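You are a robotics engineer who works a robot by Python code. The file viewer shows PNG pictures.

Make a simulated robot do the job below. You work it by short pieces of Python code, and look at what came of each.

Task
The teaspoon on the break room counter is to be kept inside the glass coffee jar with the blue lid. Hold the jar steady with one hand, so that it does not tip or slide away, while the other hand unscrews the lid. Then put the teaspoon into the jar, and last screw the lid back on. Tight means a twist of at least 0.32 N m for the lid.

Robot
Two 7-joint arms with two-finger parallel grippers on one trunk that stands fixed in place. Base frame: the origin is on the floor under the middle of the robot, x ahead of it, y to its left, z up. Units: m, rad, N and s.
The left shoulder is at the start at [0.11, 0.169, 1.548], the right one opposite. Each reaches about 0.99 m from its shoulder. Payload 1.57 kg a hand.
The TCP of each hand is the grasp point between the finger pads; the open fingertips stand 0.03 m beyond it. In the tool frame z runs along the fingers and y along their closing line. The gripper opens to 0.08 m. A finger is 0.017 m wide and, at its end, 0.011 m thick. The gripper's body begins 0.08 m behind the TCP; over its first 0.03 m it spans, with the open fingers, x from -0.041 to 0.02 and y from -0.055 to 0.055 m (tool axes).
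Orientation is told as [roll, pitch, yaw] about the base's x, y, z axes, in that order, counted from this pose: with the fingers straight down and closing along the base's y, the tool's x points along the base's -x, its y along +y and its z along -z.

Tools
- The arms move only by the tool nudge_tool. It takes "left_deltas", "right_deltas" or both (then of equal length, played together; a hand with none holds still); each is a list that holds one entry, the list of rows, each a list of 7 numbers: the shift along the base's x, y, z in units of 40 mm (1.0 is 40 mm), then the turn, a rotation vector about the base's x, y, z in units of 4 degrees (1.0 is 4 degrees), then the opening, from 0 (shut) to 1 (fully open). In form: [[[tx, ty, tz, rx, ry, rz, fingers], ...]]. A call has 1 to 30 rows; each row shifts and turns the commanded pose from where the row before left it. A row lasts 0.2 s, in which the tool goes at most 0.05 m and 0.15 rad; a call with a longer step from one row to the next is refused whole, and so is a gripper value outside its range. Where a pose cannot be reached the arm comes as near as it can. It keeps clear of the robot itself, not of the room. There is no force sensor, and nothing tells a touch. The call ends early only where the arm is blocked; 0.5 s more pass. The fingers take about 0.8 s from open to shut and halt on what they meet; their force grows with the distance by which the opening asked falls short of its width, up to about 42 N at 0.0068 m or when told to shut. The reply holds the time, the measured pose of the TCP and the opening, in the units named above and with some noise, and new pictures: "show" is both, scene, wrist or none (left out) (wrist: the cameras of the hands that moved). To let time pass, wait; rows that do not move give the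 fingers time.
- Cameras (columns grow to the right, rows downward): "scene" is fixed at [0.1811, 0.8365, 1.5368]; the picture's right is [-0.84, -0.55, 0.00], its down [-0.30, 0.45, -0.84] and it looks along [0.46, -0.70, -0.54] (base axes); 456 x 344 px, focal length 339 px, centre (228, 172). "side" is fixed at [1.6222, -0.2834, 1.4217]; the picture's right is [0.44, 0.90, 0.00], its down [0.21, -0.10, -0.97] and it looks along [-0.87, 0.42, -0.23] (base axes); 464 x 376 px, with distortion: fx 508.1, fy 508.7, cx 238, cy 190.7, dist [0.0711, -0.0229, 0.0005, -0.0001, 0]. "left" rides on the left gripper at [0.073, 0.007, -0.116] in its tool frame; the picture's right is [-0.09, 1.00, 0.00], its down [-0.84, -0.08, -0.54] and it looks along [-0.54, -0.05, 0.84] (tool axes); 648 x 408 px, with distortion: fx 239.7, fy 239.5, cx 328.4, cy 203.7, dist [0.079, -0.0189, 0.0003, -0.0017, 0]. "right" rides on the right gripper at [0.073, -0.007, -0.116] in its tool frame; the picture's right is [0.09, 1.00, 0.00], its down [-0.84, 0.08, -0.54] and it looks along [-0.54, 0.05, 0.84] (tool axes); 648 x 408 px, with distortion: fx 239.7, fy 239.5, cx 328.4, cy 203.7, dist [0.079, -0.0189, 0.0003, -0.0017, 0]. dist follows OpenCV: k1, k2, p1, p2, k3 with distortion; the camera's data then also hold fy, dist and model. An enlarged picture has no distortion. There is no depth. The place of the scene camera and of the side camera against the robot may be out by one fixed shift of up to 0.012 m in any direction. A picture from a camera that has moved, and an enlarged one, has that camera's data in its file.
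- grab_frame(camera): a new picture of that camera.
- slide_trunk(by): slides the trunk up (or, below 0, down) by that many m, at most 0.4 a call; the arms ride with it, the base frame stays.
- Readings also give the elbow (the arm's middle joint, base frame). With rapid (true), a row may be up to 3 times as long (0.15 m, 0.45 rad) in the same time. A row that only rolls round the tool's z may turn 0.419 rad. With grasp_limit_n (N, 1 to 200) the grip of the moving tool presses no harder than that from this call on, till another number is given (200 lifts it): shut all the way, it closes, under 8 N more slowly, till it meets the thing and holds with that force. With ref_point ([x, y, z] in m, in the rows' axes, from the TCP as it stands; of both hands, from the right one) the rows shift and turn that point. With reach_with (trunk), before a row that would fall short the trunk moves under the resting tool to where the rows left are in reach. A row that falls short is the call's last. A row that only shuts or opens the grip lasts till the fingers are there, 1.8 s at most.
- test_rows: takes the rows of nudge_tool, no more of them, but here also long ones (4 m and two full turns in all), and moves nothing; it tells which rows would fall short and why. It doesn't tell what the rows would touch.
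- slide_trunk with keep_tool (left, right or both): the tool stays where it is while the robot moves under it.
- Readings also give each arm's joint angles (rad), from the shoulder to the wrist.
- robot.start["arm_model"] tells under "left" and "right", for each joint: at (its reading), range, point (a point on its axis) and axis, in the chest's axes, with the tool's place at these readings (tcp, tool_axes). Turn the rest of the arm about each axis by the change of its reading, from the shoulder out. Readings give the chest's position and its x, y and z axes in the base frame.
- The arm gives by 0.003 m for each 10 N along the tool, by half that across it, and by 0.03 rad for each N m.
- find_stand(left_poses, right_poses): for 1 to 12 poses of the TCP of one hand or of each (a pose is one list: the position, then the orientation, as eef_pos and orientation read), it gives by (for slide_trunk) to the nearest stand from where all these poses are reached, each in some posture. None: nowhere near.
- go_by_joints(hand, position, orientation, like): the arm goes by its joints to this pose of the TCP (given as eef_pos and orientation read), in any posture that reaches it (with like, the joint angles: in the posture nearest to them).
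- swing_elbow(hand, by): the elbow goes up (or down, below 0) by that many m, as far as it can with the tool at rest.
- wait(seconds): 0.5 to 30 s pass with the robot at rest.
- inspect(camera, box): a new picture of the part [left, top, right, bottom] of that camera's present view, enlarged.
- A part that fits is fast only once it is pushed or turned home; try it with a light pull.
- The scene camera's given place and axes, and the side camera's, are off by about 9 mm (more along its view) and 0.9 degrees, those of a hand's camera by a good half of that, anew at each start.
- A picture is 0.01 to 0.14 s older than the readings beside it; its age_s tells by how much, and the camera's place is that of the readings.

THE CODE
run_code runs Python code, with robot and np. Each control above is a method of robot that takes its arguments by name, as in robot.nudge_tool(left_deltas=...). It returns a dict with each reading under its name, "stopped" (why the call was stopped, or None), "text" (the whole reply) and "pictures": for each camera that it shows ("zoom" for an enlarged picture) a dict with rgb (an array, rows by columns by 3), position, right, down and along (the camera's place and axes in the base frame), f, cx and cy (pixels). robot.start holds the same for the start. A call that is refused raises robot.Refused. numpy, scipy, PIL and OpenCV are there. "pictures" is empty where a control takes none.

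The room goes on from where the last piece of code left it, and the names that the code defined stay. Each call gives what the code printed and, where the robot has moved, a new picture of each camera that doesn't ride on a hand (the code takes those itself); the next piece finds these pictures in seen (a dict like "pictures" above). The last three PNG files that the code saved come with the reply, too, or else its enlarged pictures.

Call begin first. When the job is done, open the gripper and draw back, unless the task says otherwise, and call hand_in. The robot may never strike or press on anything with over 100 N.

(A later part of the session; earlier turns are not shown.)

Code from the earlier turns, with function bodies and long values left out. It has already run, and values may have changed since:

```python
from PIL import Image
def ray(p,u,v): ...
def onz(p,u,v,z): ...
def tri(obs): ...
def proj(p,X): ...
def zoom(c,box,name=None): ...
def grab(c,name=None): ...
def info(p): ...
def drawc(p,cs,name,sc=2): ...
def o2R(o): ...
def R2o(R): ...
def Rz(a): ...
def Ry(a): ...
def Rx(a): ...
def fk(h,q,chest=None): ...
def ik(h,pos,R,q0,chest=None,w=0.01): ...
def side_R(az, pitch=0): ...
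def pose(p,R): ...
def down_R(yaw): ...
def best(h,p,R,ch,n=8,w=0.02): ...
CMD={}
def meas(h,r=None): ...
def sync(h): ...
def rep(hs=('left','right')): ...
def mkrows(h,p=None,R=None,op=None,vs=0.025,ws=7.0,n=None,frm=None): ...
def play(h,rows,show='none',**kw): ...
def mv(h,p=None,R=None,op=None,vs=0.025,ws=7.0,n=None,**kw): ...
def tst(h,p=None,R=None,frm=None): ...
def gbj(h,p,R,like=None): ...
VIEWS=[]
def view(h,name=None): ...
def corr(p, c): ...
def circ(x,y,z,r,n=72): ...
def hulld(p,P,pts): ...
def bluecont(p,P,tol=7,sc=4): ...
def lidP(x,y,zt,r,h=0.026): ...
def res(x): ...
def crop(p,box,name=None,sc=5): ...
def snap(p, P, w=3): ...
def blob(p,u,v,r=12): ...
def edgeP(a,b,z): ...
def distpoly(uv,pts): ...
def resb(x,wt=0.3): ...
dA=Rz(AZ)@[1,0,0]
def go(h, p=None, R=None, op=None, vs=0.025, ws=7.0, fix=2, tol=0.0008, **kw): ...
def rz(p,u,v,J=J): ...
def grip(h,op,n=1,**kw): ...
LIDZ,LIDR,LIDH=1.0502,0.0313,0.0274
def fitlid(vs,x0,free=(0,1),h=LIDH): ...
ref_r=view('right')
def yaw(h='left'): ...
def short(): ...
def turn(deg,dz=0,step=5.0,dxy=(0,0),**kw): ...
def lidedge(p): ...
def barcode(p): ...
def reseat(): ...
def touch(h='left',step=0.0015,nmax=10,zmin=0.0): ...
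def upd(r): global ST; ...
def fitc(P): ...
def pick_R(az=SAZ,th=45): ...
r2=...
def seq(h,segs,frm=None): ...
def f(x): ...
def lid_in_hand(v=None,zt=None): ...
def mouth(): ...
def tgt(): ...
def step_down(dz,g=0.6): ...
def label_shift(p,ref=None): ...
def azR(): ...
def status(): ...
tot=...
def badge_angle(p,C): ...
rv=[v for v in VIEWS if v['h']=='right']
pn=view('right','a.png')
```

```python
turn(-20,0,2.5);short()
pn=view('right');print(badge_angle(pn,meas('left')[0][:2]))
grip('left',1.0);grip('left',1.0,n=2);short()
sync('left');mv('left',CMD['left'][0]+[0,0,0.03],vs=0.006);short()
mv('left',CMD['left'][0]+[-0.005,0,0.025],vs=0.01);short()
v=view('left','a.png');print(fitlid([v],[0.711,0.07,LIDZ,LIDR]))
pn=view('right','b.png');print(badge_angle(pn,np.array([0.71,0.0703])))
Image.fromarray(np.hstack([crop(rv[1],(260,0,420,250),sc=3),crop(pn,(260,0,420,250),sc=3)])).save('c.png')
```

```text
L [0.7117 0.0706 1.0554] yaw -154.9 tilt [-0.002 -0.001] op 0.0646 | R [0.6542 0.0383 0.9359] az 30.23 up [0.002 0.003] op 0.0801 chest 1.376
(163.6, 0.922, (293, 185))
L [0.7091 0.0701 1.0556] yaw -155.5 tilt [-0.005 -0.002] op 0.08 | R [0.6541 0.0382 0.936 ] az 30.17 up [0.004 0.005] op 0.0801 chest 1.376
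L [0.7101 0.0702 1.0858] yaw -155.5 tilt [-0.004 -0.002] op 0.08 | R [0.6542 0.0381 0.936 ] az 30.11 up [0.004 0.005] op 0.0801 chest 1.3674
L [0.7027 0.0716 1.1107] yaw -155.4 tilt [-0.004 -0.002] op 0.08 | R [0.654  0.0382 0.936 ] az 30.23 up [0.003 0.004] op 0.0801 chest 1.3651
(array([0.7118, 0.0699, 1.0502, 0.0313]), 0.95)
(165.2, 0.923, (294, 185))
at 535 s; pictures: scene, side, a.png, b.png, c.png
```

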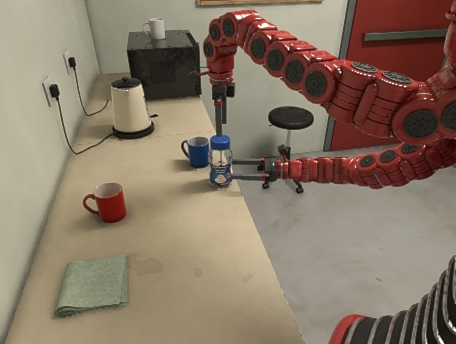

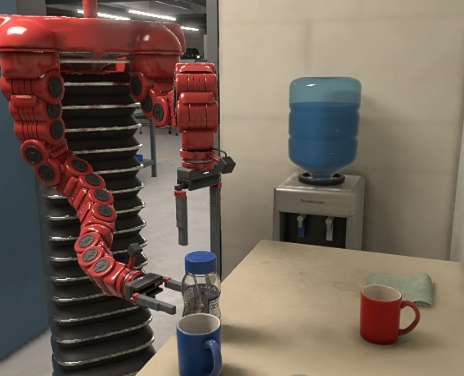

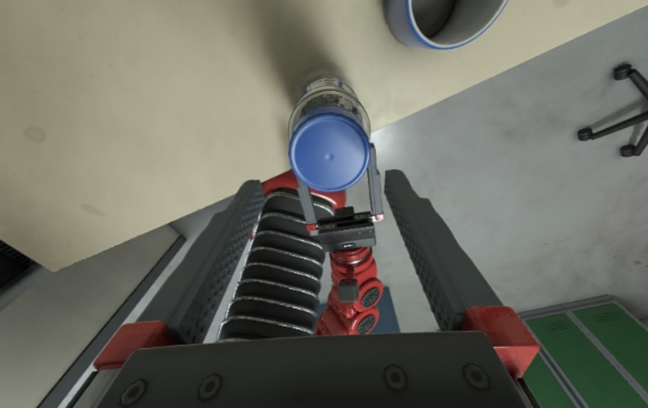

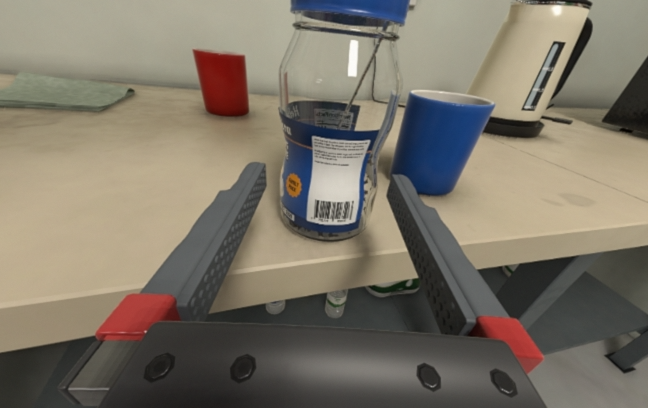

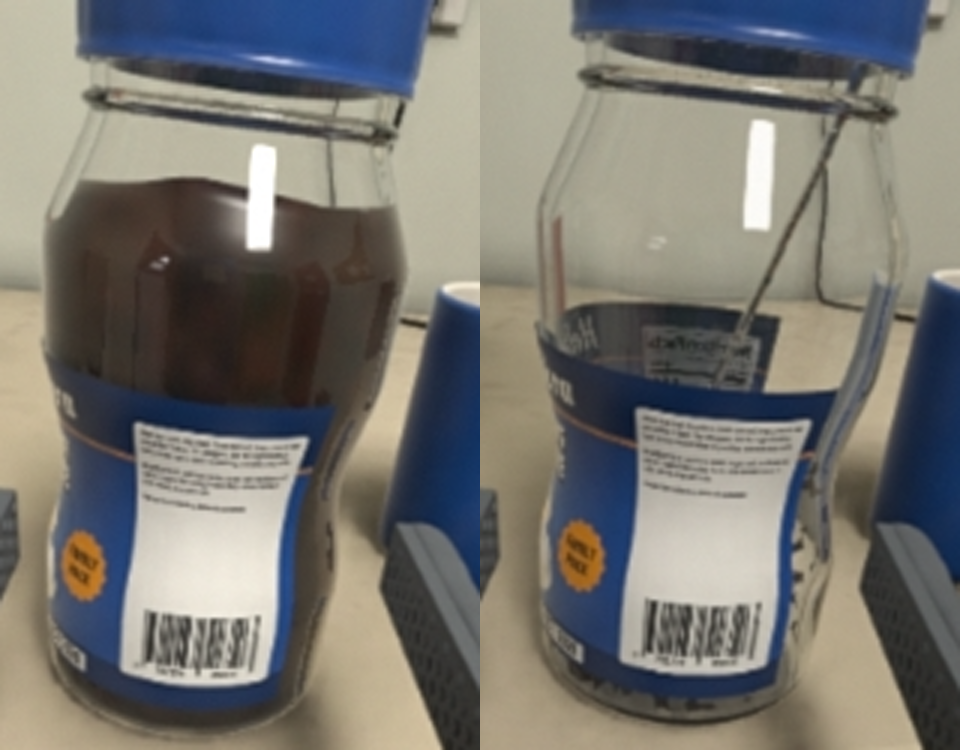

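```python
go('right',[0.585,-0.06,0.96],side_R(30,5),fix=0,vs=0.02);short()
go('right',[0.58,-0.16,1.0],side_R(30,10),fix=0,vs=0.02);short()
go('left',[0.68,0.27,1.11],down_R(-80),fix=0,vs=0.02);short()
go('left',[0.68,0.28,1.11],down_R(0),fix=0,vs=0.02);short()
upd(robot.wait(seconds=3))
view('left','a.png');zoom('scene',[170,120,250,200],'b.png');zoom('side',[150,240,260,376],'c.png');
```

```text
L [0.703  0.0716 1.1109] yaw -155.5 tilt [-0.004 -0.002] op 0.08 | R [ 0.5821 -0.0585  0.958 ] az 30.19 up [0.075 0.036] op 0.0801 chest 1.3584
L [0.703  0.0712 1.1109] yaw -155.5 tilt [-0.004 -0.002] op 0.08 | R [ 0.5841 -0.1637  0.9984] az 29.76 up [0.15  0.089] op 0.0801 chest 1.358
L [0.6833 0.268  1.1112] yaw -79.8 tilt [ 0.004 -0.002] op 0.08 | R [ 0.584  -0.1632  0.9983] az 29.86 up [0.15  0.091] op 0.0801 chest 1.359
L [0.6788 0.2825 1.1087] yaw 0.1 tilt [-0.005 -0.002] op 0.08 | R [ 0.584  -0.1635  0.9982] az 29.75 up [0.151 0.092] op 0.0801 chest 1.3564
at 548 s; pictures: scene, side, a.png, b.png, c.png
```

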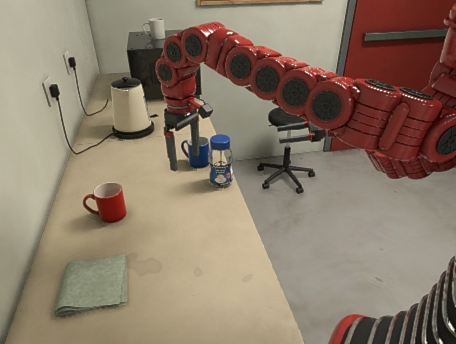

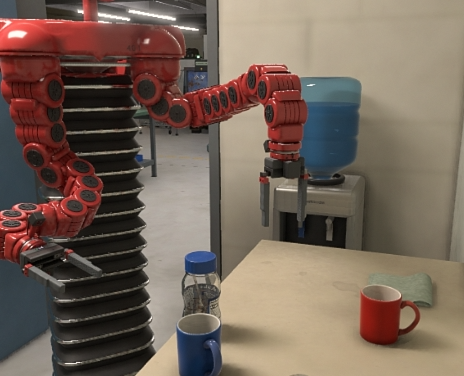

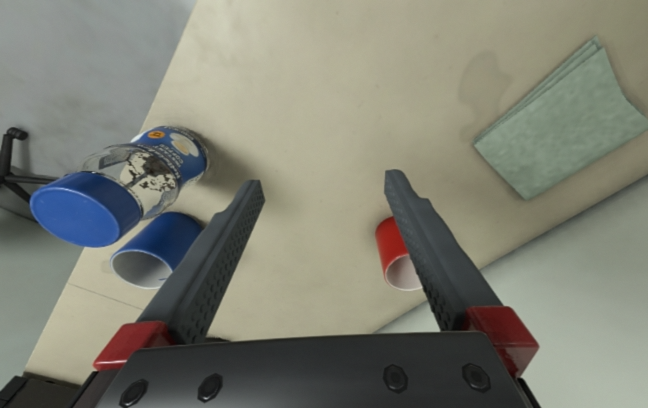

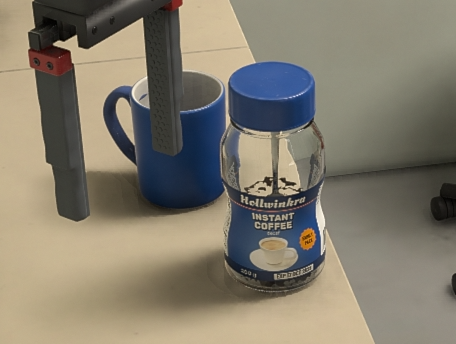

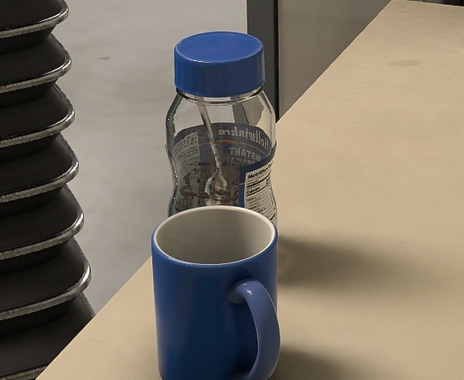

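Request:
hand_in()

```text
Handed in.
```

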